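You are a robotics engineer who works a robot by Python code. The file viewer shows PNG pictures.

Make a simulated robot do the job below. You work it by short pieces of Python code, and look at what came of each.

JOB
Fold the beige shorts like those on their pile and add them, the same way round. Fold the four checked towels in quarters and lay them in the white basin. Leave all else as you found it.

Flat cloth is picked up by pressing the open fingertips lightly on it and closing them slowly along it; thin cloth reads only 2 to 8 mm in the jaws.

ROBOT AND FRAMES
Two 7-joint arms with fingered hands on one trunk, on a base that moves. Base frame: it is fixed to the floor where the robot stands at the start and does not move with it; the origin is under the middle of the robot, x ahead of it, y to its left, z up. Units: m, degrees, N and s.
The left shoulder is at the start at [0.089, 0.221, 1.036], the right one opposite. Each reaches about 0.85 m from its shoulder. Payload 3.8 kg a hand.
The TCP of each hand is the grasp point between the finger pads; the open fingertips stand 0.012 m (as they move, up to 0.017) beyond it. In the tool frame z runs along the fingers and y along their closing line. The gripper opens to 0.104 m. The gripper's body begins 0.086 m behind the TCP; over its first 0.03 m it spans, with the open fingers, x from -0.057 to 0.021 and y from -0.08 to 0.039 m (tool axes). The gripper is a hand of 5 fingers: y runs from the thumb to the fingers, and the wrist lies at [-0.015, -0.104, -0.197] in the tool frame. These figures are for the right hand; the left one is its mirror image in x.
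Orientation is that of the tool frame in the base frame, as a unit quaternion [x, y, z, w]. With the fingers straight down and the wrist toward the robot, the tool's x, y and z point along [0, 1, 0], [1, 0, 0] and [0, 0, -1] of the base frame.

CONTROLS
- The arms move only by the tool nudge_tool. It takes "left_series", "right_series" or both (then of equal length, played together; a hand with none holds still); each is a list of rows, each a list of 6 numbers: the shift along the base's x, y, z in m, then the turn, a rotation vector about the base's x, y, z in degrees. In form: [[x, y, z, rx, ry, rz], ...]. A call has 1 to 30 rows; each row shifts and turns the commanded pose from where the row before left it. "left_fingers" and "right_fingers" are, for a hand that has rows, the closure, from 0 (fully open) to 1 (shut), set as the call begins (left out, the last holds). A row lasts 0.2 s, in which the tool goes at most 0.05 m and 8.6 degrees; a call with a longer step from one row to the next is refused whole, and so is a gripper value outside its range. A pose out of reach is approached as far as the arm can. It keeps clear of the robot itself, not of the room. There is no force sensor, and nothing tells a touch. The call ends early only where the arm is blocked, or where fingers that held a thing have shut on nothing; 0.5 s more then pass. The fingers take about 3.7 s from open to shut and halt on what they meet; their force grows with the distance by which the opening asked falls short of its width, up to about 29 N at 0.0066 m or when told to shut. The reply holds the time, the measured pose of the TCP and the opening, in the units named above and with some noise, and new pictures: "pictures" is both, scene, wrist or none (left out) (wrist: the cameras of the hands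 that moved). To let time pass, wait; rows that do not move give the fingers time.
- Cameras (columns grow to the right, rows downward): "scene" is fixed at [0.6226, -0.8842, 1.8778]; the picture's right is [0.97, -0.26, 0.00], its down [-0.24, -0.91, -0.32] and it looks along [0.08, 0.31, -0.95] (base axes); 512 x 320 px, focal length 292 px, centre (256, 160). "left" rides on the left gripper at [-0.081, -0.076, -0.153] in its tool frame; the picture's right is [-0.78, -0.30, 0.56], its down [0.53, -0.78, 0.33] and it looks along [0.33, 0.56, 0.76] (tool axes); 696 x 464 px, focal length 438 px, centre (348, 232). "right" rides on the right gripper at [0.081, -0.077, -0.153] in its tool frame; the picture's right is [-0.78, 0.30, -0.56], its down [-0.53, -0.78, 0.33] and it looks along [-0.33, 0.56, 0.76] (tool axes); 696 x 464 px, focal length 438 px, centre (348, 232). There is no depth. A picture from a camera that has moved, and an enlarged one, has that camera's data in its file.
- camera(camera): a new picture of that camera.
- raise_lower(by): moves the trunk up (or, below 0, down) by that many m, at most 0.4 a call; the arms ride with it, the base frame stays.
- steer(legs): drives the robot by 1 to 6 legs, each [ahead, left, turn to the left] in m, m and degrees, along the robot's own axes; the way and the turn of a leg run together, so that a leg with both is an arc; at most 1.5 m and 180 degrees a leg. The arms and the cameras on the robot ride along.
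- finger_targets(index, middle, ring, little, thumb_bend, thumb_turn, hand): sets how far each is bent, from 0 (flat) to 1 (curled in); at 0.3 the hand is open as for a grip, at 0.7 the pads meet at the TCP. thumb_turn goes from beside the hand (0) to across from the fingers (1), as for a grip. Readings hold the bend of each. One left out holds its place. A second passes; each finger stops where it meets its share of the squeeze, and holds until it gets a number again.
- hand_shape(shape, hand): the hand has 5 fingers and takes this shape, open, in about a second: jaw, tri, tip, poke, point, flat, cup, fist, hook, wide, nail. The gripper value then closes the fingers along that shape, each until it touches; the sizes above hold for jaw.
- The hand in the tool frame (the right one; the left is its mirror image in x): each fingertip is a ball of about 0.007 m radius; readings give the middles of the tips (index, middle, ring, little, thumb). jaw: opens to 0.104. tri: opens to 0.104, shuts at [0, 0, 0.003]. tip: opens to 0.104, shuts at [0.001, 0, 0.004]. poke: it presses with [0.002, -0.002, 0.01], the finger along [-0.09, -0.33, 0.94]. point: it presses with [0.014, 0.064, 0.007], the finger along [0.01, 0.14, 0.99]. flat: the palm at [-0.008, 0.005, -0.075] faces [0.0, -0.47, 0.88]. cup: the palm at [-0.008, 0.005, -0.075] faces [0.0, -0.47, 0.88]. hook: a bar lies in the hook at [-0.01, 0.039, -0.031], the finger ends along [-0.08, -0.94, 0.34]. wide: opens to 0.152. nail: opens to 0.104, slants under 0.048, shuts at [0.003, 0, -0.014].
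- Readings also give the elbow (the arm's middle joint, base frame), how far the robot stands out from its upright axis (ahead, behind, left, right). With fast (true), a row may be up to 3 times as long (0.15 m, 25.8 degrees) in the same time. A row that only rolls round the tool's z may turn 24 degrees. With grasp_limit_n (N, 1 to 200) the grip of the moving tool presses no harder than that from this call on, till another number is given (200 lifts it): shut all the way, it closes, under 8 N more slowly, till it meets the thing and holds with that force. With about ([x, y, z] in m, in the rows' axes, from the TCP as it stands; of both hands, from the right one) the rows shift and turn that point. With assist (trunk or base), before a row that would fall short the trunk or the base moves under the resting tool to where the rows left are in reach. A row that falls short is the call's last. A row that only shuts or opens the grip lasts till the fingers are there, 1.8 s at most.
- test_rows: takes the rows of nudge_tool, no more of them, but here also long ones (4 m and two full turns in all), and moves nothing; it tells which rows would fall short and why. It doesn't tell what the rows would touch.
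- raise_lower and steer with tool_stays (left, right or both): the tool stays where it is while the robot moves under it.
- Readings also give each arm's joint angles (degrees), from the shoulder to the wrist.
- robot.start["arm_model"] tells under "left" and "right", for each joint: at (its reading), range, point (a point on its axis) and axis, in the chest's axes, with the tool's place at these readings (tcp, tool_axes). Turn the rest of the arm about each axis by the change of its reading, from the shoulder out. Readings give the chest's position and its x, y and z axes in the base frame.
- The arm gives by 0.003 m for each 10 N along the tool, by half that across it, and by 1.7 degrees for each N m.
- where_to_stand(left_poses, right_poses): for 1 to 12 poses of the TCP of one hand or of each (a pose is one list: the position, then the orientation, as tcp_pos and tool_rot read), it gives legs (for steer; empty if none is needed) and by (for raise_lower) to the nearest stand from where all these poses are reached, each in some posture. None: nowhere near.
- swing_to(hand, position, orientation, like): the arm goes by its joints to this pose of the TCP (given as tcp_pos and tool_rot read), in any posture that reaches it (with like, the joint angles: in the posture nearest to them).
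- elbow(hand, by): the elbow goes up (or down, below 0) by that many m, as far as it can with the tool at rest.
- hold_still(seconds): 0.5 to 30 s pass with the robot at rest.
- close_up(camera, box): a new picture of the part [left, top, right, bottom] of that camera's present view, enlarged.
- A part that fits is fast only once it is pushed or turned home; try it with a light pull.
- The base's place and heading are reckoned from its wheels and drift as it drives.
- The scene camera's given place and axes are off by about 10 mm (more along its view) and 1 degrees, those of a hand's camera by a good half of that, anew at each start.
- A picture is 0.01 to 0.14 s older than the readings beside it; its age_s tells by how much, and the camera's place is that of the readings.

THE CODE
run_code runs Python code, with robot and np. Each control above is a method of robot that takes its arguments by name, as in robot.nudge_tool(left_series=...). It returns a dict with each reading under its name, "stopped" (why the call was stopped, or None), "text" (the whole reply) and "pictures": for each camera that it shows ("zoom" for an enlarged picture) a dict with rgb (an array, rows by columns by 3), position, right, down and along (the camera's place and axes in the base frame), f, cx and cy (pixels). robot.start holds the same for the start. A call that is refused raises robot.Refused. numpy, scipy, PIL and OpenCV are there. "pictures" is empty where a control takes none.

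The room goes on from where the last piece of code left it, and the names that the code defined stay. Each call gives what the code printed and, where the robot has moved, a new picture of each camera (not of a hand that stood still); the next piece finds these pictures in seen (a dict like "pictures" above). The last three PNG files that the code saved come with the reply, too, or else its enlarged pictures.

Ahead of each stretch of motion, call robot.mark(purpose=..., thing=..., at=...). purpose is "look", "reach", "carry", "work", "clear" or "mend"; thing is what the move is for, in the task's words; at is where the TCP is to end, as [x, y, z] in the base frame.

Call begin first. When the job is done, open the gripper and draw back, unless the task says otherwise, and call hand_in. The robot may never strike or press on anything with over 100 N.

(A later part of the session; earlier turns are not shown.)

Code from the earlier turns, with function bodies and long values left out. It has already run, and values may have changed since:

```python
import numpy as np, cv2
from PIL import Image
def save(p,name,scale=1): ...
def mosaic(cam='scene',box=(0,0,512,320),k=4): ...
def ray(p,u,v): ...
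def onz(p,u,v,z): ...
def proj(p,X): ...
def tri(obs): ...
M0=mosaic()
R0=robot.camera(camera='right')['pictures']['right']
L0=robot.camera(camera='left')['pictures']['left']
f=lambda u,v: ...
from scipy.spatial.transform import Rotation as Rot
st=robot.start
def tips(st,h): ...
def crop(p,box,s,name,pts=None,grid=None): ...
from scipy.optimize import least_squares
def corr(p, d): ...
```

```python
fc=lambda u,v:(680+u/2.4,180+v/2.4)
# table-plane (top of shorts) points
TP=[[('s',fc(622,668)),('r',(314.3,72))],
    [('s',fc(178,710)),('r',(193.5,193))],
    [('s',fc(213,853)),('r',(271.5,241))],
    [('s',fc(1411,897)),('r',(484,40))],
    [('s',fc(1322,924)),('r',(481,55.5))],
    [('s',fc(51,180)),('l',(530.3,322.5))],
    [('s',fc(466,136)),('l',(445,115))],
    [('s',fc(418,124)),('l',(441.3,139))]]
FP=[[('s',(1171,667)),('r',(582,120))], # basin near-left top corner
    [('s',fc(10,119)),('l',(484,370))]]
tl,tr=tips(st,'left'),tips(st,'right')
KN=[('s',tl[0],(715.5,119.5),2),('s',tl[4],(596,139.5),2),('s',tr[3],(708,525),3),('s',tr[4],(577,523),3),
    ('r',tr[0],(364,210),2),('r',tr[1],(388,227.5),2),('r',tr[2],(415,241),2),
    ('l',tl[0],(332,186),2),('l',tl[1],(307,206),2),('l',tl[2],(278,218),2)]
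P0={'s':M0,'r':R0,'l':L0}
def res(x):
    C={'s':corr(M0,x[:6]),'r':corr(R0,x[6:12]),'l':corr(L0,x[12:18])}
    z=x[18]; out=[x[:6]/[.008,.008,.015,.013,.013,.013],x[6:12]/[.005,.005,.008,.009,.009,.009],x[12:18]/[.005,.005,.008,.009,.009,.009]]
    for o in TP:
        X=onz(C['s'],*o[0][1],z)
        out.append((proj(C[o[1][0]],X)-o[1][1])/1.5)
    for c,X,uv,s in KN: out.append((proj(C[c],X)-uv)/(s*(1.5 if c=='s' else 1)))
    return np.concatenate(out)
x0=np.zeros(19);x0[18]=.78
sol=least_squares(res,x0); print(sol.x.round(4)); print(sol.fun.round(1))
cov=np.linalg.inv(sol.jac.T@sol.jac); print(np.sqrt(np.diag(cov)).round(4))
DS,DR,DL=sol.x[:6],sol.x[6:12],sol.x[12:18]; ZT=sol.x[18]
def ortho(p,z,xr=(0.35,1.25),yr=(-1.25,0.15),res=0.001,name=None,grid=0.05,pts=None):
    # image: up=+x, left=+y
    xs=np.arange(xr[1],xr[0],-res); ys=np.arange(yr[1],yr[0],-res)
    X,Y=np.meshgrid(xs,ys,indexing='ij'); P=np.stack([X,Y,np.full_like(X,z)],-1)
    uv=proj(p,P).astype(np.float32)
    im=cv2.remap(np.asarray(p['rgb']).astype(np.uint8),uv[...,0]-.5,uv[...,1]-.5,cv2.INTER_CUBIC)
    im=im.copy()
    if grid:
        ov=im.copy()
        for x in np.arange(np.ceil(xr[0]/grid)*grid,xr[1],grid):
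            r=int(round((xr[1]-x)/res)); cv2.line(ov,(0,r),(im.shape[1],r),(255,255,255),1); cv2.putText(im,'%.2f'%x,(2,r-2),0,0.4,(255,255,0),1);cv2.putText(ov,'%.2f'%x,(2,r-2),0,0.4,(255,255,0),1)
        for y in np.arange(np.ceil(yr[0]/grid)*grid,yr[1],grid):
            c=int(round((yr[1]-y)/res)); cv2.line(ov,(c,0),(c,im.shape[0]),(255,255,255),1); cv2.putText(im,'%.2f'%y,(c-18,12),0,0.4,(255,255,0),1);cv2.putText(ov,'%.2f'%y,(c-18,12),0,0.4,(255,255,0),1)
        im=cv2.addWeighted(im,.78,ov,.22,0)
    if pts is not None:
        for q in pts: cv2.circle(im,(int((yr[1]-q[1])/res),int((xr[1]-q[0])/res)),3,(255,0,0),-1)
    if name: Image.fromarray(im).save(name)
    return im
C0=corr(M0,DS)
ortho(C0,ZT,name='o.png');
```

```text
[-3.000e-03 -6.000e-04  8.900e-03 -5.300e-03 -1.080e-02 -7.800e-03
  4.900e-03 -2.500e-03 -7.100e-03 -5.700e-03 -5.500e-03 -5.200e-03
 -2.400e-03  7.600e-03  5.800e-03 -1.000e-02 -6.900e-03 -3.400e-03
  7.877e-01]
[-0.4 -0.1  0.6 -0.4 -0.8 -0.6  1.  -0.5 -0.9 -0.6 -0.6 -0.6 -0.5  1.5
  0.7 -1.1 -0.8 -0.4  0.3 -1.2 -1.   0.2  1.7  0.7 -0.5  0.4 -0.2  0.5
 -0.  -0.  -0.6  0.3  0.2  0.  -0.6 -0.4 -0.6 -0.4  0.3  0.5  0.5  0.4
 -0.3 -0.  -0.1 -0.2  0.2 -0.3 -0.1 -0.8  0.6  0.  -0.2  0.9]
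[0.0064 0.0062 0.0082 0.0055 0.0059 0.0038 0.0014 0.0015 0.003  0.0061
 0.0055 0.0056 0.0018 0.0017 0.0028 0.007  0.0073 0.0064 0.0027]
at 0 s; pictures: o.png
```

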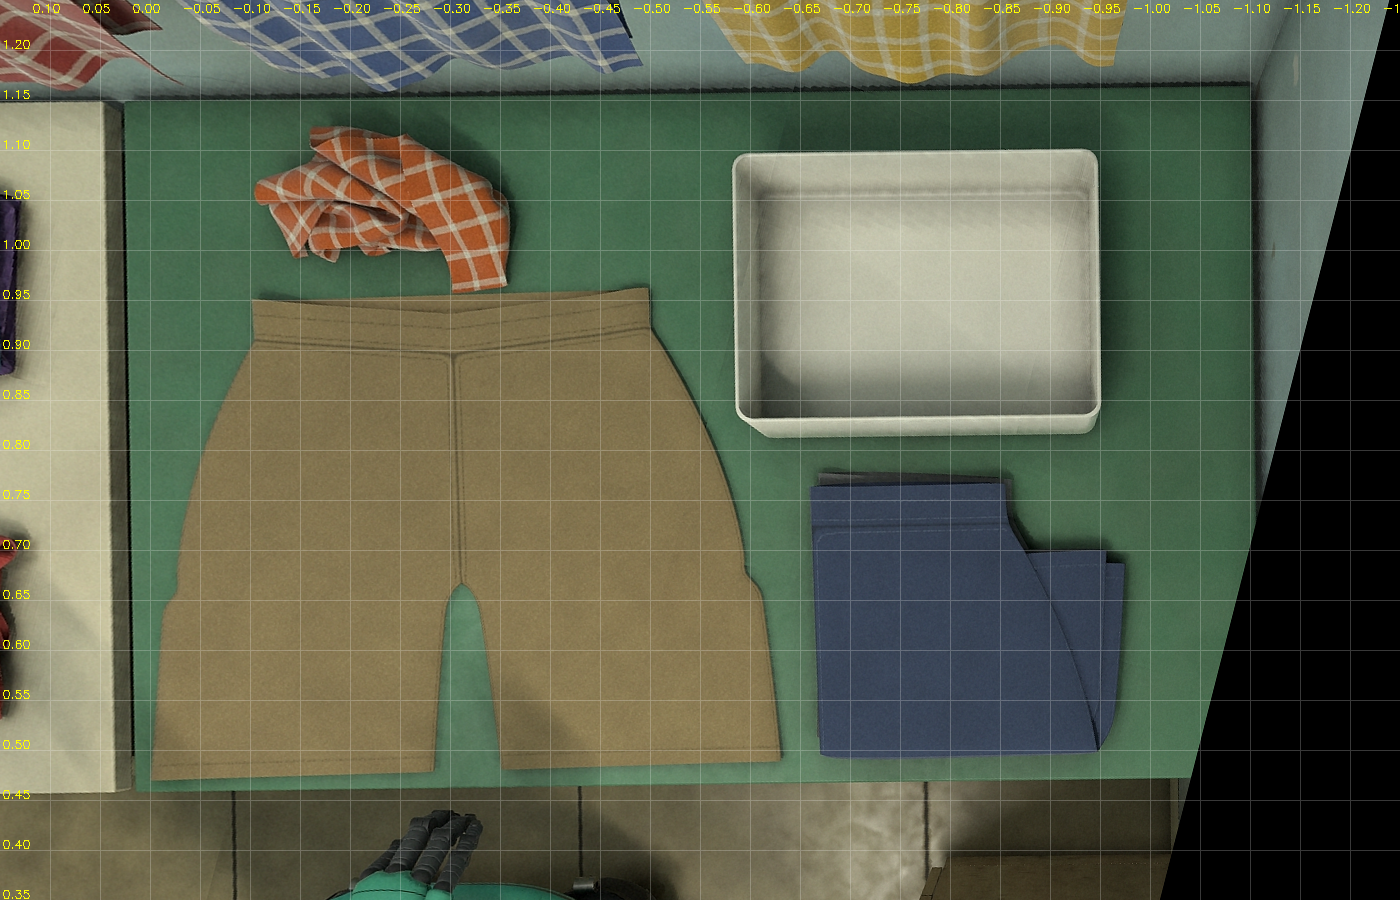

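```python
import time
g=lambda u,v:(u/0.8,v/0.8)
# cabinet: top corner & bottom
for z in [0.7,0.8,0.85,0.9,0.95,1.0]:
    print('cab',z,onz(C0,*g(464,760),z).round(3))
print('cab floor',onz(C0,*g(598,793),0.05).round(3),onz(C0,*g(612,803),0.0).round(3))
# basin
for z in [0.86,0.87,0.88,0.89]:
    print('basin',z,[onz(C0,*g(*q),z).round(3)[:2] for q in [(937,533),(1138,481),(1257,773),(1037,841)]])
print(tri([(C0,1171,667),(corr(R0,DR),582,120)]))
# rail
for z in [1.15,1.2,1.25,1.3,1.35,1.4]:
    print('rail',z,[onz(C0,*g(*q),z).round(3)[:2] for q in [(1178,0),(1331,250),(1368,330),(1597,770),(1636,855)]])
# base
for z in [0.1,0.2,0.3]:
    print('base',z,[onz(C0,*g(*q),z).round(3)[:2] for q in [(525,450),(480,320),(430,565),(540,540),(247,490)]])
Qd=[0.7071,0.7071,0,0]
print(robot.where_to_stand(left_poses=[[0.93,-0.12,0.8]+Qd,[0.94,-0.48,0.8]+Qd],right_poses=[[0.5,-0.02,0.8]+Qd,[0.51,-0.61,0.8]+Qd])['text'])
print(robot.where_to_stand(right_poses=[[0.93,-0.12,0.8]+Qd,[0.94,-0.48,0.8]+Qd],left_poses=[[0.5,-0.02,0.8]+Qd,[0.51,-0.61,0.8]+Qd])['text'])
print(robot.where_to_stand(left_poses=[[0.68,-0.33,0.8]+Qd,[0.5,-0.69,0.83]+Qd,[0.78,-0.69,1.1]+Qd],right_poses=[[0.68,-0.58,0.8]+Qd,[0.5,-0.94,0.83]+Qd,[0.78,-0.94,1.1]+Qd])['text'])
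crop(M0,(1200,0,2048,1100),1.2,'a.png',None,50)
crop(M0,(0,0,900,1280),1.0,'b.png',None,50)
```

```text
cab 0.7 [ 0.213 -0.695  0.7  ]
cab 0.8 [ 0.248 -0.711  0.8  ]
cab 0.85 [ 0.265 -0.719  0.85 ]
cab 0.9 [ 0.283 -0.727  0.9  ]
cab 0.95 [ 0.3   -0.735  0.95 ]
cab 1.0 [ 0.318 -0.743  1.   ]
cab floor [ 0.222 -0.715  0.05 ] [ 0.234 -0.735  0.   ]
basin 0.86 [array([ 0.82 , -0.606]), array([ 1.062, -0.604]), array([ 1.067, -0.939]), array([ 0.825, -0.946])]
basin 0.87 [array([ 0.818, -0.609]), array([ 1.058, -0.606]), array([ 1.062, -0.939]), array([ 0.823, -0.945])]
basin 0.88 [array([ 0.817, -0.611]), array([ 1.053, -0.609]), array([ 1.058, -0.938]), array([ 0.82 , -0.945])]
basin 0.89 [array([ 0.815, -0.614]), array([ 1.049, -0.612]), array([ 1.053, -0.937]), array([ 0.818, -0.944])]
(array([ 0.81727411, -0.61017536,  0.87118916]), array([0.0008, 0.0008]))
rail 1.15 [array([ 1.154, -0.213]), array([ 1.179, -0.519]), array([ 1.177, -0.602]), array([ 1.182, -0.983]), array([ 1.179, -1.043])]
rail 1.2 [array([ 1.117, -0.26 ]), array([ 1.141, -0.544]), array([ 1.138, -0.621]), array([ 1.143, -0.975]), array([ 1.14 , -1.031])]
rail 1.25 [array([ 1.08 , -0.306]), array([ 1.102, -0.569]), array([ 1.099, -0.64 ]), array([ 1.104, -0.968]), array([ 1.101, -1.02 ])]
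rail 1.3 [array([ 1.043, -0.352]), array([ 1.063, -0.594]), array([ 1.061, -0.66 ]), array([ 1.065, -0.961]), array([ 1.063, -1.009])]
rail 1.35 [array([ 1.006, -0.399]), array([ 1.024, -0.619]), array([ 1.022, -0.679]), array([ 1.026, -0.954]), array([ 1.024, -0.997])]
rail 1.4 [array([ 0.969, -0.445]), array([ 0.985, -0.644]), array([ 0.983, -0.698]), array([ 0.987, -0.947]), array([ 0.985, -0.986])]
base 0.1 [array([ 0.206, -0.017]), array([0.157, 0.308]), array([-0.013, -0.213]), array([ 0.205, -0.216]), array([-0.354,  0.038])]
base 0.2 [array([ 0.229, -0.066]), array([0.183, 0.241]), array([ 0.023, -0.251]), array([ 0.229, -0.254]), array([-0.299, -0.014])]
base 0.3 [array([ 0.253, -0.115]), array([0.21 , 0.173]), array([ 0.059, -0.288]), array([ 0.252, -0.291]), array([-0.244, -0.066])]
legs: [[0.3, -0.3, 0.0], [0.0, 0.0, -90.0]]
by: 0.0
legs: [[0.3, -0.3, 0.0], [0.0, 0.0, 90.0]]
by: 0.0
legs: None
by: None
at 0 s; pictures: scene, a.png, b.png
```

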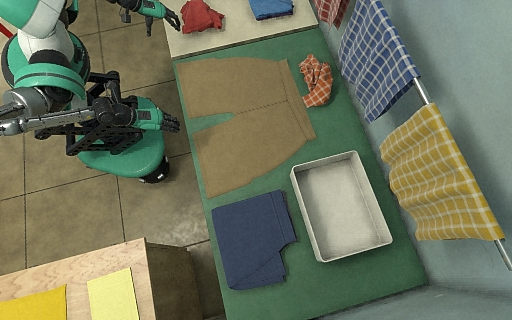

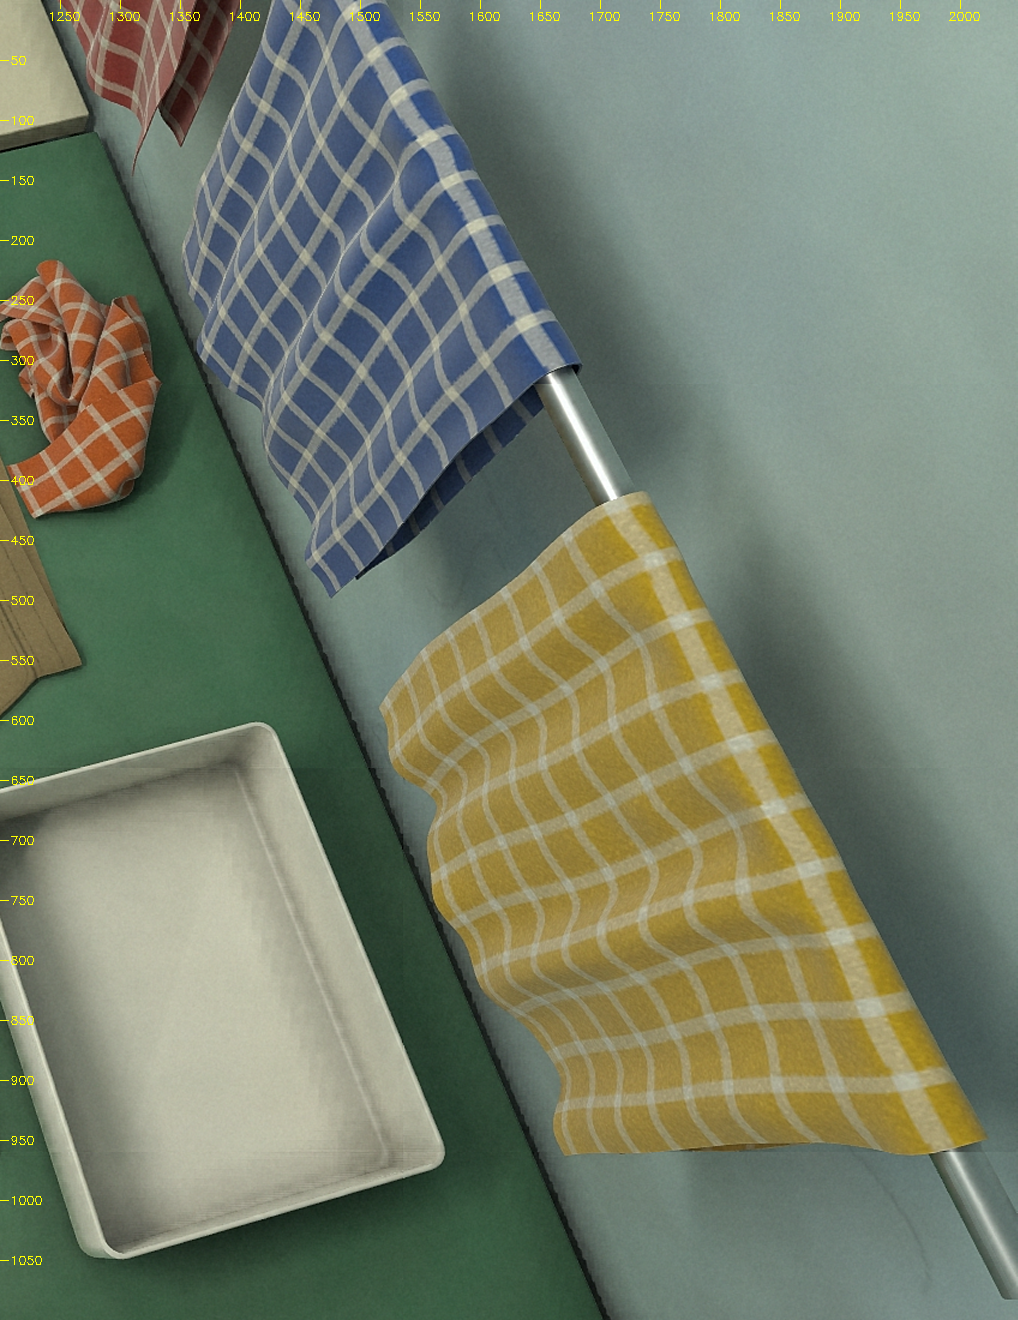

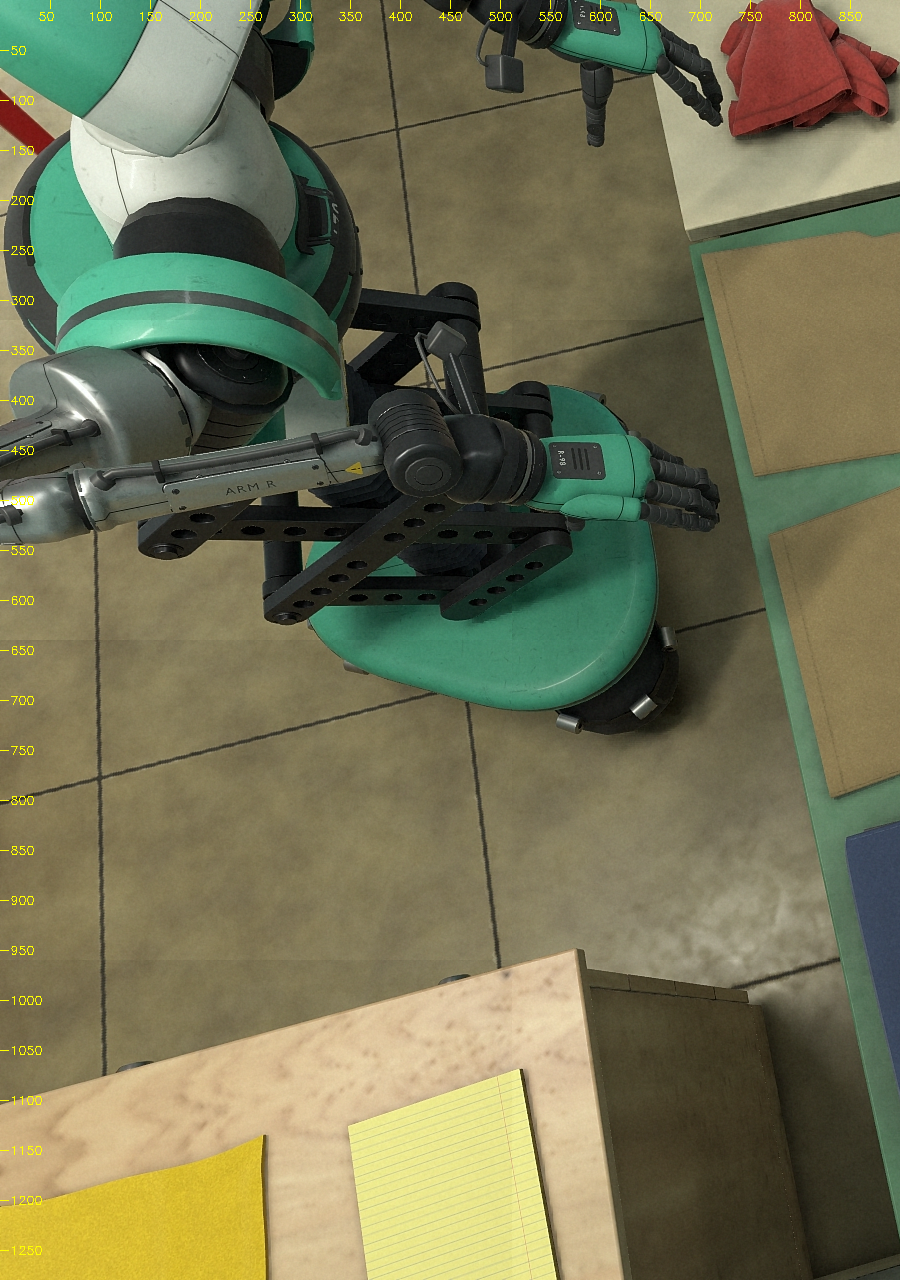

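```python
def sym(pr,pl):
    def r(x): return np.r_[proj(C0,[x[0],-x[1],x[2]])-pr,proj(C0,[x[0],x[1],x[2]])-pl]
    s=least_squares(r,[0.1,0.1,0.5]); return s.x.round(3),s.fun.round(1)
print(sym((555,545),(530,390)))
print(sym((470,475),(455,292)))
AM=st['arm_model']
def fk(h,q,full=False):
    m=AM[h]; R=np.eye(3); t=np.zeros(3); P=[];A=[]
    for i in range(7):
        a=np.array(m['axis'][i]); a=a/np.linalg.norm(a); p=np.array(m['point'][i])
        P.append(R@p+t); A.append(R@a)
        th=np.radians(q[i]-m['at'][i]); K=np.array([[0,-a[2],a[1]],[a[2],0,-a[0]],[-a[1],a[0],0]])
        Ri=np.eye(3)+np.sin(th)*K+(1-np.cos(th))*K@K
        t=R@(p-Ri@p)+t; R=R@Ri
    X=R@np.array(m['tcp'])+t; Rt=R@np.array(m['tool_axes']).T
    return (X,Rt,np.array(P),np.array(A)) if full else (X,Rt)
def chest(bx,by,hd,cp=None,pitch=None):
    cp=np.array([0.0508,0,1.0466]) if cp is None else np.array(cp); pitch=16.12 if pitch is None else pitch
    Rz=Rot.from_euler('z',hd,degrees=True).as_matrix()
    return np.array([bx,by,0])+Rz@cp, Rz@Rot.from_euler('y',pitch,degrees=True).as_matrix()
def ik(h,ch,X,R,q0,it=60):
    c,Rc=ch; Xc=Rc.T@(np.array(X)-c); Rt=Rc.T@R
    lim=np.array(AM[h]['range']); q=np.array(q0,float); mid=lim.mean(1); half=(lim[:,1]-lim[:,0])/2
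    for k in range(it):
        x,r,P,A=fk(h,q,True)
        e=np.r_[Xc-x,0.3*Rot.from_matrix(Rt@r.T).as_rotvec()]
        J=np.vstack([np.cross(A,x-P).T,0.3*A.T])
        Jp=J.T@np.linalg.inv(J@J.T+1e-4*np.eye(6))
        u=(q-mid)/half
        dq=Jp@e+(np.eye(7)-Jp@J)@(-0.15*u**5)*(k<it-10)
        n=np.abs(dq).max()
        if n>0.3: dq*=0.3/n
        q=np.clip(q+np.degrees(dq),lim[:,0]+1,lim[:,1]-1)
        if np.linalg.norm(e)<2e-4 and n<2e-3: break
    x,r,P,A=fk(h,q,True)
    err=np.linalg.norm(np.r_[Xc-x,0.3*Rot.from_matrix(Rt@r.T).as_rotvec()])
    return q,err,(Rc@P.T).T+c
RD=np.array([[0,1,0],[1,0,0],[0,0,-1.]])
def Rh(yaw=0,pitch=0,roll=0):
    # yaw about z; pitch>0 raises the fingers forward; roll about the heading axis
    return Rot.from_euler('ZYX',[yaw,-pitch,roll],degrees=True).as_matrix()@RD
for h in ['left','right']:
    q,e,P=ik(h,chest(0,0,0),st[h+'_tcp_pos'],Rot.from_quat(st[h+'_tool_rot']).as_matrix(),st[h+'_joint angles']); print(q.round(0),e,P.round(3)[[1,3,5]])
print(robot.where_to_stand(left_poses=[[0.95,-0.1,0.8]+Qd])['text'])
print(robot.where_to_stand(left_poses=[[1.0,-0.1,0.8]+Qd])['text'])
print(robot.where_to_stand(left_poses=[[1.05,-0.1,0.8]+Qd])['text'])
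print(robot.where_to_stand(left_poses=[[1.0,-0.1,0.8]+Qd],right_poses=[[1.0,-0.5,0.8]+Qd])['text'])
print(robot.where_to_stand(left_poses=[[0.95,-0.1,0.8]+Qd],right_poses=[[0.95,-0.5,0.8]+Qd])['text'])
print(robot.test_rows(left_series=[[0.4,0,0,0,0,0],[0,0,-0.14,0,0,0]]))
```

```text
(array([0.155, 0.122, 0.437]), array([-1.7,  0.2,  1.8, -0.3]))
(array([0.148, 0.127, 0.658]), array([ 3. , -0.3, -3.2,  0.4]))
[125.  38. -88. 125.  72. -90.  86.] 2.3464207674819996e-05 [[0.089 0.221 1.036]
 [0.324 0.377 1.116]
 [0.366 0.051 1.141]]
[ 82. 121. -54. 141.  93. -56.  28.] 3.649332743920985e-07 [[ 0.089 -0.221  1.036]
 [-0.023 -0.483  1.105]
 [ 0.289 -0.378  1.115]]
legs: [[0.225, -0.225, 0.0]]
by: -0.1
legs: [[0.225, -0.225, 0.0], [0.0, 0.0, -15.0]]
by: -0.1
legs: [[0.3, -0.3, 0.0], [0.0, 0.0, -15.0]]
by: 0.0
legs: [[0.3, -0.375, 0.0]]
by: 0.0
legs: [[0.225, -0.225, 0.0]]
by: -0.1
{'stopped': None, 'text': 'left hand would fall short: row 1, 2 (row 1: the arm is stretched; short by 0.087 m and 0.0 degrees; no clear posture reaches the last pose from here; it does with the base 0.2 m ahead and 0.0 to the left; with assist the robot looks for a place from which the rows are in reach)\nleft fingertips at the last pose, as now bent (base frame): [[0.929, 0.029, 0.802], [0.93, 0.046, 0.801], [0.931, 0.063, 0.805], [0.928, 0.079, 0.824], [0.812, 0.036, 0.802]]', 'left hand would fall short': 'row 1, 2 (row 1: the arm is stretched; short by 0.087 m and 0.0 degrees; no clear posture reaches the last pose from here; it does with the base 0.2 m ahead and 0.0 to the left; with assist the robot looks for a place from which the rows are in reach)', 'left fingertips at the last pose, as now bent (base frame)': [[0.929, 0.029, 0.802], [0.93, 0.046, 0.801], [0.931, 0.063, 0.805], [0.928, 0.079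, 0.824], [0.812, 0.036, 0.802]], 'pictures': {}}
at 0 s; pictures: scene
```

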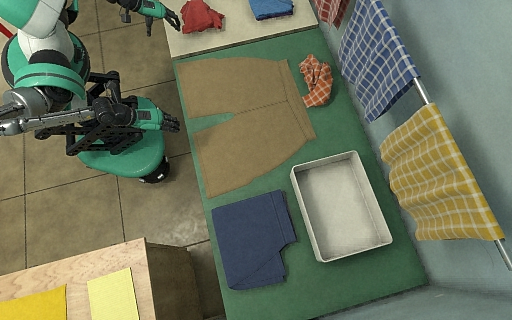

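```python
def segd(p1,q1,p2,q2):
    d1=q1-p1;d2=q2-p2;r=p1-p2;a=d1@d1;e=d2@d2;f_=d2@r;c=d1@r;b=d1@d2;den=a*e-b*b
    s=np.clip((b*f_-c*e)/den,0,1) if den>1e-12 else 0.
    t=(b*s+f_)/e
    if t<0: t=0;s=np.clip(-c/a,0,1)
    elif t>1: t=1;s=np.clip((b-c)/a,0,1)
    return np.linalg.norm(p1+d1*s-p2-d2*t)
def caps(h,ch,X,R,P):
    sg=1 if h=='right' else -1
    X=np.array(X); cam=X+R@np.array([0.081*sg,-0.077,-0.153]); kn=X+R@np.array([-0.015*sg,-0.0,-0.09])
    return [(P[1]+(P[3]-P[1])*.5,P[3],.055),(P[3],P[5],.045),(P[5],kn,.045),(kn,X,.04),(P[5]+(kn-P[5])*.4,cam,.022)]
def clear_body(ch,cs):
    c,Rc=ch; a=c+Rc@np.array([0,0,-0.3]); b=c+Rc@np.array([0,0,0.3])
    return min(segd(a,b,p,q)-r-0.15 for p,q,r in cs[1:])
def clear_arms(c1,c2): return min(segd(p,q,p2,q2)-r-r2 for p,q,r in c1 for p2,q2,r2 in c2)
QN={'left':[100,70,-70,110,70,-50,50],'right':[100,70,-70,110,70,-50,50]}
def evalpath(ch,paths,q0=None,verbose=False):
    q=dict(q0 or QN); n=len(next(iter(paths.values()))); worst=dict(err=0,body=9,arms=9,elb=999,zmin=9,lim=999)
    for i in range(n):
        cs={}
        for h in paths:
            X,R=paths[h][i]; q[h],e,P=ik(h,ch,X,R,q[h],it=60 if i==0 else 30)
            cs[h]=caps(h,ch,X,R,P); lim=np.array(AM[h]['range'])
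            worst['err']=max(worst['err'],e); worst['body']=min(worst['body'],clear_body(ch,cs[h])); worst['elb']=min(worst['elb'],q[h][3]); worst['zmin']=min(worst['zmin'],P[3][2],P[5][2])
            worst['lim']=min(worst['lim'],np.min(np.minimum(q[h]-lim[:,0],lim[:,1]-q[h])))
            if verbose: print(i,h,np.round(X,3),q[h].round(0),round(e,4),'elbow',P[3].round(2),'body',round(clear_body(ch,cs[h]),3))
            if e>0.01 and not verbose: return worst
        if len(cs)==2: worst['arms']=min(worst['arms'],clear_arms(cs['left'],cs['right']))
    return worst
cl=lambda x:-0.3015+(x-0.955)*(0.0165/0.475)
def foldpath(x,y,n=7,roll=30,yaw=0,z0=0.80):
    r=y-cl(x); out=[]
    for t in np.linspace(0,1,n):
        a=np.pi*t; out.append((np.array([x,cl(x)+r*np.cos(a),z0+0.72*r*np.sin(a)]),Rot.from_euler('x',roll*t,degrees=True).as_matrix()@Rh(yaw)))
    return out
t0=time.time();out=[]
for hd in [-45,-30,-15,0,15,30]:
  for bx in [0.08,0.13,0.18]:
    for by in [-0.05,-0.15,-0.25,-0.35]:
      for far in (['left'] if hd<0 else ['right'] if hd>0 else ['left','right']):
        near='right' if far=='left' else 'left'
        w=evalpath(chest(bx,by,hd),{far:foldpath(0.895,-0.11),near:foldpath(0.52,-0.02)})
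        if w['err']<0.003: print(hd,bx,by,far,{k:round(float(v),3) for k,v in w.items()})
print(time.time()-t0)
```

```text
2.2482454776763916
at 0 s; pictures: none, as the robot has not moved
```

```python
print(evalpath(chest(0.16,-0.2,-35),{'left':foldpath(0.895,-0.11),'right':foldpath(0.52,-0.02)},verbose=True))
print(evalpath(chest(0.16,-0.3,20),{'right':foldpath(0.895,-0.11),'left':foldpath(0.52,-0.02)},verbose=True))
```

```text
0 left [ 0.895 -0.11   0.8  ] [ 83.  87. -72. 103.  56. -64.  60.] 0.0 elbow [0.56 0.14 1.03] body 0.323
0 right [ 0.52 -0.02  0.8 ] [  81.  -22.  -94.   90.   33. -101.   85.] 0.1934 elbow [ 0.38 -0.45  0.92] body 0.064
1 left [ 0.895 -0.136  0.87 ] [ 89.  80. -66. 102.  55. -80.  55.] 0.0 elbow [0.59 0.12 1.02] body 0.321
1 right [ 0.52  -0.06   0.907] [127. -22. -83.  96.  70. -82.  97.] 0.0789 elbow [ 0.38 -0.46  1.13] body 0.001
2 left [ 0.895 -0.207  0.921] [101.  64. -71.  94.  52. -94.  55.] 0.0 elbow [0.63 0.05 1.03] body 0.31
2 right [ 0.52  -0.168  0.985] [130.  -5. -77. 111.  80. -79.  90.] 0.0 elbow [ 0.35 -0.54  1.16] body -0.027
3 left [ 0.895 -0.304  0.939] [112.  44. -82.  79.  51. -99.  57.] 0.0 elbow [ 0.65 -0.05  1.06] body 0.281
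3 right [ 0.52  -0.317  1.014] [122.  25. -72. 122.  86. -75.  73.] 0.0 elbow [ 0.27 -0.66  1.12] body 0.015
4 left [ 0.895 -0.4    0.921] [113.  21. -88.  53.  50. -96.  55.] 0.0 elbow [ 0.63 -0.17  1.07] body 0.229
4 right [ 0.52  -0.465  0.985] [109.  50. -69. 122.  93. -68.  46.] 0.0 elbow [ 0.16 -0.72  1.06] body 0.107
5 left [ 0.895 -0.471  0.87 ] [107.  -2. -88.  20.  45. -88.  48.] 0.0166 elbow [ 0.58 -0.27  1.04] body 0.17
5 right [ 0.52  -0.573  0.907] [ 92.  62. -67. 113. 100. -60.  22.] 0.0 elbow [ 0.1  -0.72  1.01] body 0.218
6 left [ 0.895 -0.497  0.8  ] [101.  -4. -91.  20.  41. -88.  52.] 0.0474 elbow [ 0.57 -0.28  1.01] body 0.171
6 right [ 0.52  -0.613  0.8  ] [ 76.  62. -65. 103. 103. -52.   4.] 0.0 elbow [ 0.09 -0.72  0.96] body 0.291
{'err': np.float64(0.1933885772777605), 'body': np.float64(-0.02687829434608678), 'arms': np.float64(-0.0275196564273446), 'elb': np.float64(20.188733853924695), 'zmin': np.float64(0.9244514516122374), 'lim': np.float64(1.0)}
0 right [ 0.895 -0.11   0.8  ] [ 99.   9. -82.  49.  47. -72.  65.] 0.0 elbow [ 0.6  -0.39  1.  ] body 0.21
0 left [ 0.52 -0.02  0.8 ] [ 85.  71. -78. 143.  50. -68.  56.] 0.0001 elbow [0.18 0.23 1.  ] body 0.139
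1 right [ 0.895 -0.136  0.87 ] [102.  18. -78.  61.  51. -77.  65.] 0.0 elbow [ 0.61 -0.44  1.02] body 0.233
1 left [ 0.52  -0.06   0.907] [105.  58. -73. 143.  67. -87.  61.] 0.0 elbow [0.25 0.22 1.04] body 0.084
2 right [ 0.895 -0.207  0.921] [104.  34. -73.  76.  56. -78.  63.] 0.0 elbow [ 0.61 -0.52  1.03] body 0.267
2 left [ 0.52  -0.168  0.985] [133.  30. -81. 131.  84. -94.  77.] 0.0 elbow [0.35 0.13 1.16] body -0.013
3 right [ 0.895 -0.304  0.939] [101.  51. -68.  87.  63. -75.  59.] 0.0 elbow [ 0.58 -0.61  1.03] body 0.297
3 left [ 0.52  -0.317  1.014] [146.  -2. -82. 106.  92. -97.  84.] 0.0 elbow [ 0.39 -0.03  1.22] body -0.045
4 right [ 0.895 -0.4    0.921] [ 94.  67. -64.  91.  73. -65.  50.] 0.0 elbow [ 0.54 -0.67  1.02] body 0.316
4 left [ 0.52  -0.465  0.985] [157. -22. -85.  75.  99. -95.  81.] 0.114 elbow [ 0.37 -0.13  1.24] body -0.063
5 right [ 0.895 -0.471  0.87 ] [ 84.  78. -63.  90.  84. -51.  40.] 0.0 elbow [ 0.5  -0.71  1.02] body 0.322
5 left [ 0.52  -0.573  0.907] [154. -22. -88.  63.  96. -96.  85.] 0.3266 elbow [ 0.38 -0.13  1.23] body -0.039
6 right [ 0.895 -0.497  0.8  ] [ 73.  80. -64.  86.  95. -38.  30.] 0.0 elbow [ 0.48 -0.72  1.  ] body 0.322
6 left [ 0.52  -0.613  0.8  ] [ 119.  -22.  -99.   61.   73. -108.   92.] 0.4487 elbow [ 0.45 -0.1   1.09] body 0.086
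{'err': np.float64(0.44874438864406974), 'body': np.float64(-0.06288629753554896), 'arms': np.float64(-0.05688177002753925), 'elb': np.float64(48.60727126598432), 'zmin': np.float64(0.9633807058827589), 'lim': np.float64(1.0)}
at 0 s; pictures: none, as the robot has not moved
```

```python
def Rr(roll,yaw=0,pitch=0): return Rot.from_euler('x',roll,degrees=True).as_matrix()@Rh(yaw,pitch)
def fold_rel(x,y,D,roll=30,yaw=0,z0=0.8):
    r=y-cl(x); h=np.sqrt((0.93*r)**2-(D/2)**2)
    return [(np.array([x,y,z0]),Rr(0,yaw)),(np.array([x,cl(x)+D/2,z0+h]),Rr(roll/2,yaw)),(np.array([x,cl(x)-r+D,z0+0.01]),Rr(roll,yaw))]
t0=time.time();out=[]
for D in [0.25,0.3]:
 for hd in [-60,-45,-30,30,45,60]:
  for bx in [0.12,0.17,0.22,0.27]:
    for by in [0.1,0.05,0,-0.05,-0.1,-0.15,-0.2]:
      for yaw in [0,np.sign(hd)*25]:
        far='left' if hd<0 else 'right'; near='right' if far=='left' else 'left'
        w=evalpath(chest(bx,by,hd),{far:fold_rel(0.895,-0.11,D,yaw=0),near:fold_rel(0.52,-0.02,D,yaw=yaw)})
        if w['err']<0.003 and w['body']>-0.01: print(D,hd,bx,by,yaw,far,{k:round(float(v),3) for k,v in w.items()})
print(time.time()-t0)
```

```text
0.25 -60 0.12 0.05 0 left {'err': 0.0, 'body': 0.05, 'arms': 0.043, 'elb': 39.433, 'zmin': 0.944, 'lim': 2.368}
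0.25 -60 0.17 0.1 0 left {'err': 0.0, 'body': 0.041, 'arms': 0.094, 'elb': 37.383, 'zmin': 0.941, 'lim': 10.506}
0.25 -60 0.17 0.1 -25 left {'err': 0.0, 'body': 0.025, 'arms': 0.055, 'elb': 37.383, 'zmin': 0.967, 'lim': 7.79}
0.25 -60 0.17 0.05 0 left {'err': 0.0, 'body': 0.022, 'arms': 0.075, 'elb': 59.114, 'zmin': 0.932, 'lim': 7.841}
0.25 -60 0.22 0.1 0 left {'err': 0.0, 'body': 0.004, 'arms': 0.131, 'elb': 55.766, 'zmin': 0.933, 'lim': 5.464}
0.25 -45 0.12 0 0 left {'err': 0.0, 'body': 0.05, 'arms': 0.032, 'elb': 14.064, 'zmin': 0.933, 'lim': 8.555}
0.25 -45 0.17 0.05 0 left {'err': 0.001, 'body': 0.025, 'arms': 0.085, 'elb': 10.943, 'zmin': 0.942, 'lim': 8.943}
0.25 -45 0.17 0.05 -25 left {'err': 0.001, 'body': 0.015, 'arms': 0.047, 'elb': 10.943, 'zmin': 0.982, 'lim': 8.943}
0.25 -45 0.17 0 0 left {'err': 0.0, 'body': 0.014, 'arms': 0.063, 'elb': 49.833, 'zmin': 0.94, 'lim': 11.425}
0.25 -45 0.17 0 -25 left {'err': 0.0, 'body': 0.007, 'arms': 0.026, 'elb': 49.833, 'zmin': 0.982, 'lim': 1.452}
0.25 -45 0.17 -0.05 0 left {'err': 0.0, 'body': 0.007, 'arms': 0.042, 'elb': 66.148, 'zmin': 0.941, 'lim': 1.858}
0.25 -30 0.12 -0.1 0 left {'err': 0.0, 'body': 0.026, 'arms': -0.001, 'elb': 27.562, 'zmin': 0.962, 'lim': 3.99}
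0.25 -30 0.17 -0.05 0 left {'err': 0.0, 'body': 0.012, 'arms': 0.042, 'elb': 32.376, 'zmin': 0.973, 'lim': 13.72}
0.3 -60 0.12 0.1 0 left {'err': 0.0, 'body': 0.07, 'arms': 0.062, 'elb': 39.434, 'zmin': 0.944, 'lim': 9.85}
0.3 -60 0.12 0.1 -25 left {'err': 0.0, 'body': 0.053, 'arms': 0.032, 'elb': 39.434, 'zmin': 0.972, 'lim': 2.595}
0.3 -60 0.12 0.05 0 left {'err': 0.0, 'body': 0.05, 'arms': 0.043, 'elb': 58.389, 'zmin': 0.939, 'lim': 2.368}
0.3 -60 0.17 0.1 0 left {'err': 0.0, 'body': 0.041, 'arms': 0.094, 'elb': 59.114, 'zmin': 0.933, 'lim': 12.322}
0.3 -60 0.17 0.1 -25 left {'err': 0.0, 'body': 0.025, 'arms': 0.055, 'elb': 59.114, 'zmin': 0.967, 'lim': 7.79}
0.3 -60 0.17 0.05 0 left {'err': 0.0, 'body': 0.022, 'arms': 0.075, 'elb': 73.271, 'zmin': 0.93, 'lim': 7.841}
0.3 -60 0.22 0.1 0 left {'err': 0.0, 'body': 0.004, 'arms': 0.131, 'elb': 72.198, 'zmin': 0.928, 'lim': 7.156}
0.3 -45 0.12 0.05 0 left {'err': 0.0, 'body': 0.064, 'arms': 0.055, 'elb': 14.064, 'zmin': 0.934, 'lim': 12.064}
0.3 -45 0.12 0.05 -25 left {'err': 0.0, 'body': 0.051, 'arms': 0.028, 'elb': 14.064, 'zmin': 0.976, 'lim': 8.484}
0.3 -45 0.12 0 0 left {'err': 0.0, 'body': 0.05, 'arms': 0.032, 'elb': 48.641, 'zmin': 0.936, 'lim': 8.555}
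0.3 -45 0.17 0.1 0 left {'err': 0.001, 'body': 0.042, 'arms': 0.106, 'elb': 10.943, 'zmin': 0.941, 'lim': 8.943}
0.3 -45 0.17 0.1 -25 left {'err': 0.001, 'body': 0.028, 'arms': 0.068, 'elb': 10.943, 'zmin': 0.983, 'lim': 8.943}
0.3 -45 0.17 0.05 0 left {'err': 0.0, 'body': 0.025, 'arms': 0.085, 'elb': 49.832, 'zmin': 0.942, 'lim': 16.723}
0.3 -45 0.17 0.05 -25 left {'err': 0.0, 'body': 0.015, 'arms': 0.047, 'elb': 49.832, 'zmin': 0.983, 'lim': 10.993}
0.3 -45 0.17 0 0 left {'err': 0.0, 'body': 0.014, 'arms': 0.063, 'elb': 66.144, 'zmin': 0.941, 'lim': 11.425}
0.3 -45 0.17 0 -25 left {'err': 0.0, 'body': 0.007, 'arms': 0.026, 'elb': 66.144, 'zmin': 0.984, 'lim': 1.452}
0.3 -45 0.17 -0.05 0 left {'err': 0.0, 'body': 0.004, 'arms': 0.042, 'elb': 78.06, 'zmin': 0.943, 'lim': 1.858}
0.3 -45 0.22 0.1 0 left {'err': 0.0, 'body': -0.001, 'arms': 0.139, 'elb': 46.137, 'zmin': 0.953, 'lim': 11.027}
0.3 -30 0.12 -0.05 0 left {'err': 0.0, 'body': 0.042, 'arms': 0.019, 'elb': 27.562, 'zmin': 0.965, 'lim': 13.578}
0.3 -30 0.12 -0.05 -25 left {'err': 0.0, 'body': 0.022, 'arms': 0.004, 'elb': 27.562, 'zmin': 0.988, 'lim': 3.744}
0.3 -30 0.12 -0.1 0 left {'err': 0.0, 'body': 0.02, 'arms': -0.001, 'elb': 50.168, 'zmin': 0.96, 'lim': 3.99}
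0.3 -30 0.17 0 0 left {'err': 0.0, 'body': 0.013, 'arms': 0.065, 'elb': 32.376, 'zmin': 0.973, 'lim': 17.477}
0.3 -30 0.17 0 -25 left {'err': 0.0, 'body': 0.006, 'arms': 0.033, 'elb': 32.376, 'zmin': 0.988, 'lim': 13.116}
0.3 -30 0.17 -0.05 0 left {'err': 0.0, 'body': 0.003, 'arms': 0.042, 'elb': 54.774, 'zmin': 0.973, 'lim': 13.72}
17.857858180999756
at 0 s; pictures: none, as the robot has not moved
```

```python
CL=corr(L0,DL); CR=corr(R0,DR)
print('green leg',onz(CL,624,380,0).round(3),onz(CL,643,374,0).round(3))
print('white leg',onz(CL,584,397,0).round(3),onz(CL,570,404,0).round(3))
print('white corner',tri([(C0,*fc(10,119)),(CL,484,370)]))
for z in [0.03,0.08,0.14]:
    print('wheel',z,[ (onz(C0,*q,z)[:2].round(3),round(np.linalg.norm(onz(C0,*q,z)[:2]),3)) for q in [(677,670),(660,715),(610,735),(565,725)]])
print(onz(C0,20,115,0),onz(C0,45,145,0))
for hd,bx,by in [(-50,0.14,0.03),(-50,0.13,0.02),(-45,0.14,0.01),(-40,0.15,0.0)]:
    w=evalpath(chest(bx,by,hd),{'left':fold_rel(0.895,-0.11,0.28),'right':fold_rel(0.52,-0.02,0.28)}); print(hd,bx,by,{k:round(float(v),3) for k,v in w.items()})
```

```text
green leg [ 0.49  -0.011  0.   ] [ 0.487 -0.047  0.   ]
white leg [0.49  0.074 0.   ] [0.488 0.106 0.   ]
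white corner (array([0.45677431, 0.04150037, 0.78249805]), array([0.0004, 0.0004]))
wheel 0.03 [(array([ 0.194, -0.182]), np.float64(0.266)), (array([ 0.155, -0.251]), np.float64(0.295)), (array([ 0.071, -0.264]), np.float64(0.274)), (array([ 0.002, -0.229]), np.float64(0.229))]
wheel 0.08 [(array([ 0.205, -0.201]), np.float64(0.287)), (array([ 0.167, -0.269]), np.float64(0.316)), (array([ 0.086, -0.281]), np.float64(0.294)), (array([ 0.019, -0.247]), np.float64(0.248))]
wheel 0.14 [(array([ 0.219, -0.224]), np.float64(0.313)), (array([ 0.183, -0.289]), np.float64(0.342)), (array([ 0.104, -0.301]), np.float64(0.319)), (array([ 0.039, -0.268]), np.float64(0.271))]
[-0.91084559  1.31738272  0.        ] [-0.86100032  1.22755694  0.        ]
-50 0.14 0.03 {'err': 0.0, 'body': 0.041, 'arms': 0.054, 'elb': 48.637, 'zmin': 0.931, 'lim': 10.705}
-50 0.13 0.02 {'err': 0.0, 'body': 0.045, 'arms': 0.043, 'elb': 48.374, 'zmin': 0.931, 'lim': 8.088}
-45 0.14 0.01 {'err': 0.0, 'body': 0.039, 'arms': 0.048, 'elb': 45.717, 'zmin': 0.935, 'lim': 11.752}
-40 0.15 0.0 {'err': 0.0, 'body': 0.031, 'arms': 0.052, 'elb': 42.282, 'zmin': 0.948, 'lim': 14.911}
at 0 s; pictures: none, as the robot has not moved
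```

```python
S=dict(st); LOG=[]
def upd(r):
    for k,v in r.items():
        if k not in('pictures','text'): S[k]=v
    if r.get('stopped'): print('STOPPED:',r['stopped'])
    return r
def pose(h): return np.array(S[h+'_tcp_pos']),Rot.from_quat(S[h+'_tool_rot']).as_matrix()
def chnow(): return np.array(S['chest position']),np.array(S['chest axes']).T
def ypr(R):
    y,p,r=Rot.from_matrix(R@RD.T).as_euler('ZYX',degrees=True); return np.round([y,-p,r],1)
def show():
    print('t',S['time'],'base',S['robot x, y, heading'],'chest',S['chest position'],'trunk',S['trunk travel left (down, up)'])
    for h in['left','right']:
        X,R=pose(h); print(' ',h,X,'ypr',ypr(R),'w',S[h+'_width'],'q',S[h+'_joint angles'],'elb',S[h+'_elbow'])
def leg_to(x,y,hd):
    bx,by,bh=S['robot x, y, heading']; th=np.radians(hd-bh); c,s=np.cos(np.radians(bh)),np.sin(np.radians(bh))
    d=np.array([[c,s],[-s,c]])@np.array([x-bx,y-by])
    if abs(th)>1e-3:
        V=np.array([[np.sin(th),-(1-np.cos(th))],[1-np.cos(th),np.sin(th)]])/th; d=np.linalg.solve(V,d)
    return [float(d[0]),float(d[1]),float(hd-bh)]
robot.mark(purpose='reach',thing='beige shorts',at=[0.895,-0.11,0.80])
l=leg_to(0.14,0.02,-47); print(l)
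r=upd(robot.steer(legs=[l])); print(r['text'])
```

```text
[0.12321952761513912, 0.07894839645924408, -46.9]
time: 2.9
left_tcp_pos: [0.4801, -0.3099, 0.9439]
left_tool_rot: [0.935, 0.355, -0.001, 0.003]
left_width: 0.1037
left_shape: jaw
left_bend: [0.3, 0.3, 0.3, 0.3, 0.3, 0.97]
left_fingertips: [[-0.0065, 0.0585, 0.0022], [0.0109, 0.0585, 0.0047], [0.0281, 0.0597, 0.0006], [0.0426, 0.0576, -0.0185], [-0.0001, -0.0596, 0.0023]]
left_joint angles: [115.6, 37.1, -79.4, 124.8, 68.0, -96.6, 84.4]
left_elbow: [0.6419, 0.0169, 1.0819]
right_tcp_pos: [0.1321, -0.5167, 0.919]
right_tool_rot: [0.934, 0.357, 0.004, 0.002]
right_width: 0.1037
right_shape: jaw
right_bend: [0.3, 0.3, 0.3, 0.3, 0.3, 0.97]
right_fingertips: [[0.0063, 0.0584, 0.0031], [-0.011, 0.0595, 0.0041], [-0.0269, 0.0594, -0.0005], [-0.0431, 0.057, -0.019], [-0.0002, -0.0588, 0.0016]]
right_joint angles: [52.1, 141.3, -36.7, 140.6, 112.3, -31.3, 20.2]
right_elbow: [-0.1841, -0.2441, 1.2249]
trunk travel left (down, up): [-0.128, 0.328]
robot x, y, heading: [0.1391, 0.0234, -48.5]
stands out: [0.55, 0.38, 0.43, 0.49]
chest position: [0.1743, -0.0192, 1.0467]
chest axes: [[0.6383, -0.7179, -0.278], [0.7473, 0.6644, 0.0], [0.1847, -0.2078, 0.9606]]
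at 3 s; pictures: scene, right, left
```

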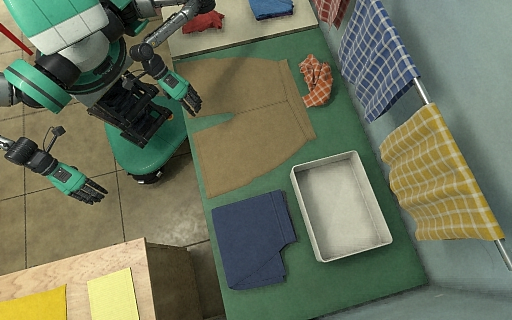

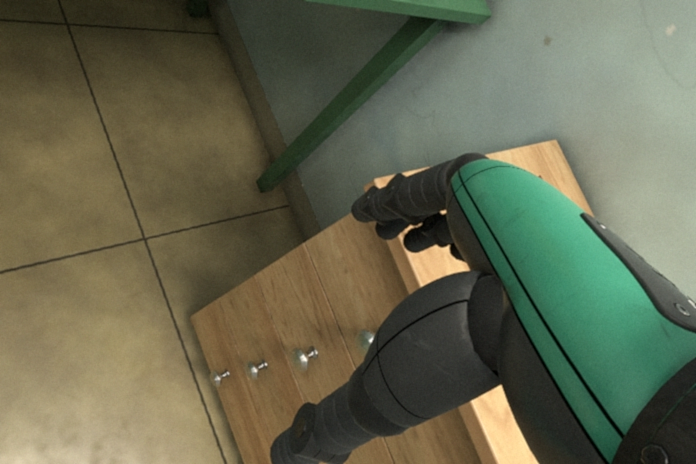

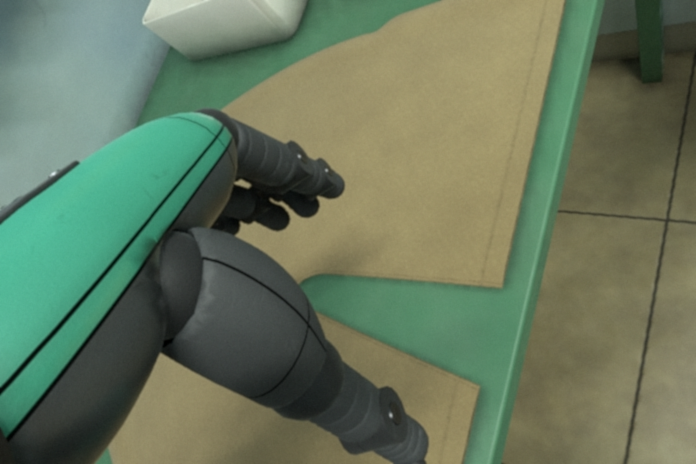

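```python
DD={'scene':DS,'right':DR,'left':DL}
def cam(n): return corr(robot.camera(camera=n)['pictures'][n],DD[n])
def smos(box=(150,0,450,320),k=4): return corr(mosaic('scene',box,k),DS)
L1=cam('left'); R1=cam('right')
for nm,a,b in [('Rin',fc(213,853),(502.5,287.5)),('Lin',fc(178,710),(478.5,384))]:
    print(nm,onz(C0,*a,ZT).round(4),onz(L1,*b,ZT).round(4))
a=ortho(C0,ZT,(0.4,1.0),(-0.7,0.05),0.001); b=ortho(L1,ZT,(0.4,1.0),(-0.7,0.05),0.001)
Image.fromarray(np.hstack([a,b])).save('a.png')
C1=smos((0,0,256,240))
crop(C1,(250,200,900,900),1.6,'b.png',np.vstack([proj(C1,tips(S,'left')),proj(C1,tips(S,'right'))]))
```

```text
Rin [ 0.4816 -0.3518  0.7877] [ 0.4747 -0.3528  0.7877]
Lin [ 0.4791 -0.2823  0.7877] [ 0.475  -0.2857  0.7877]
at 3 s; pictures: a.png, b.png
```

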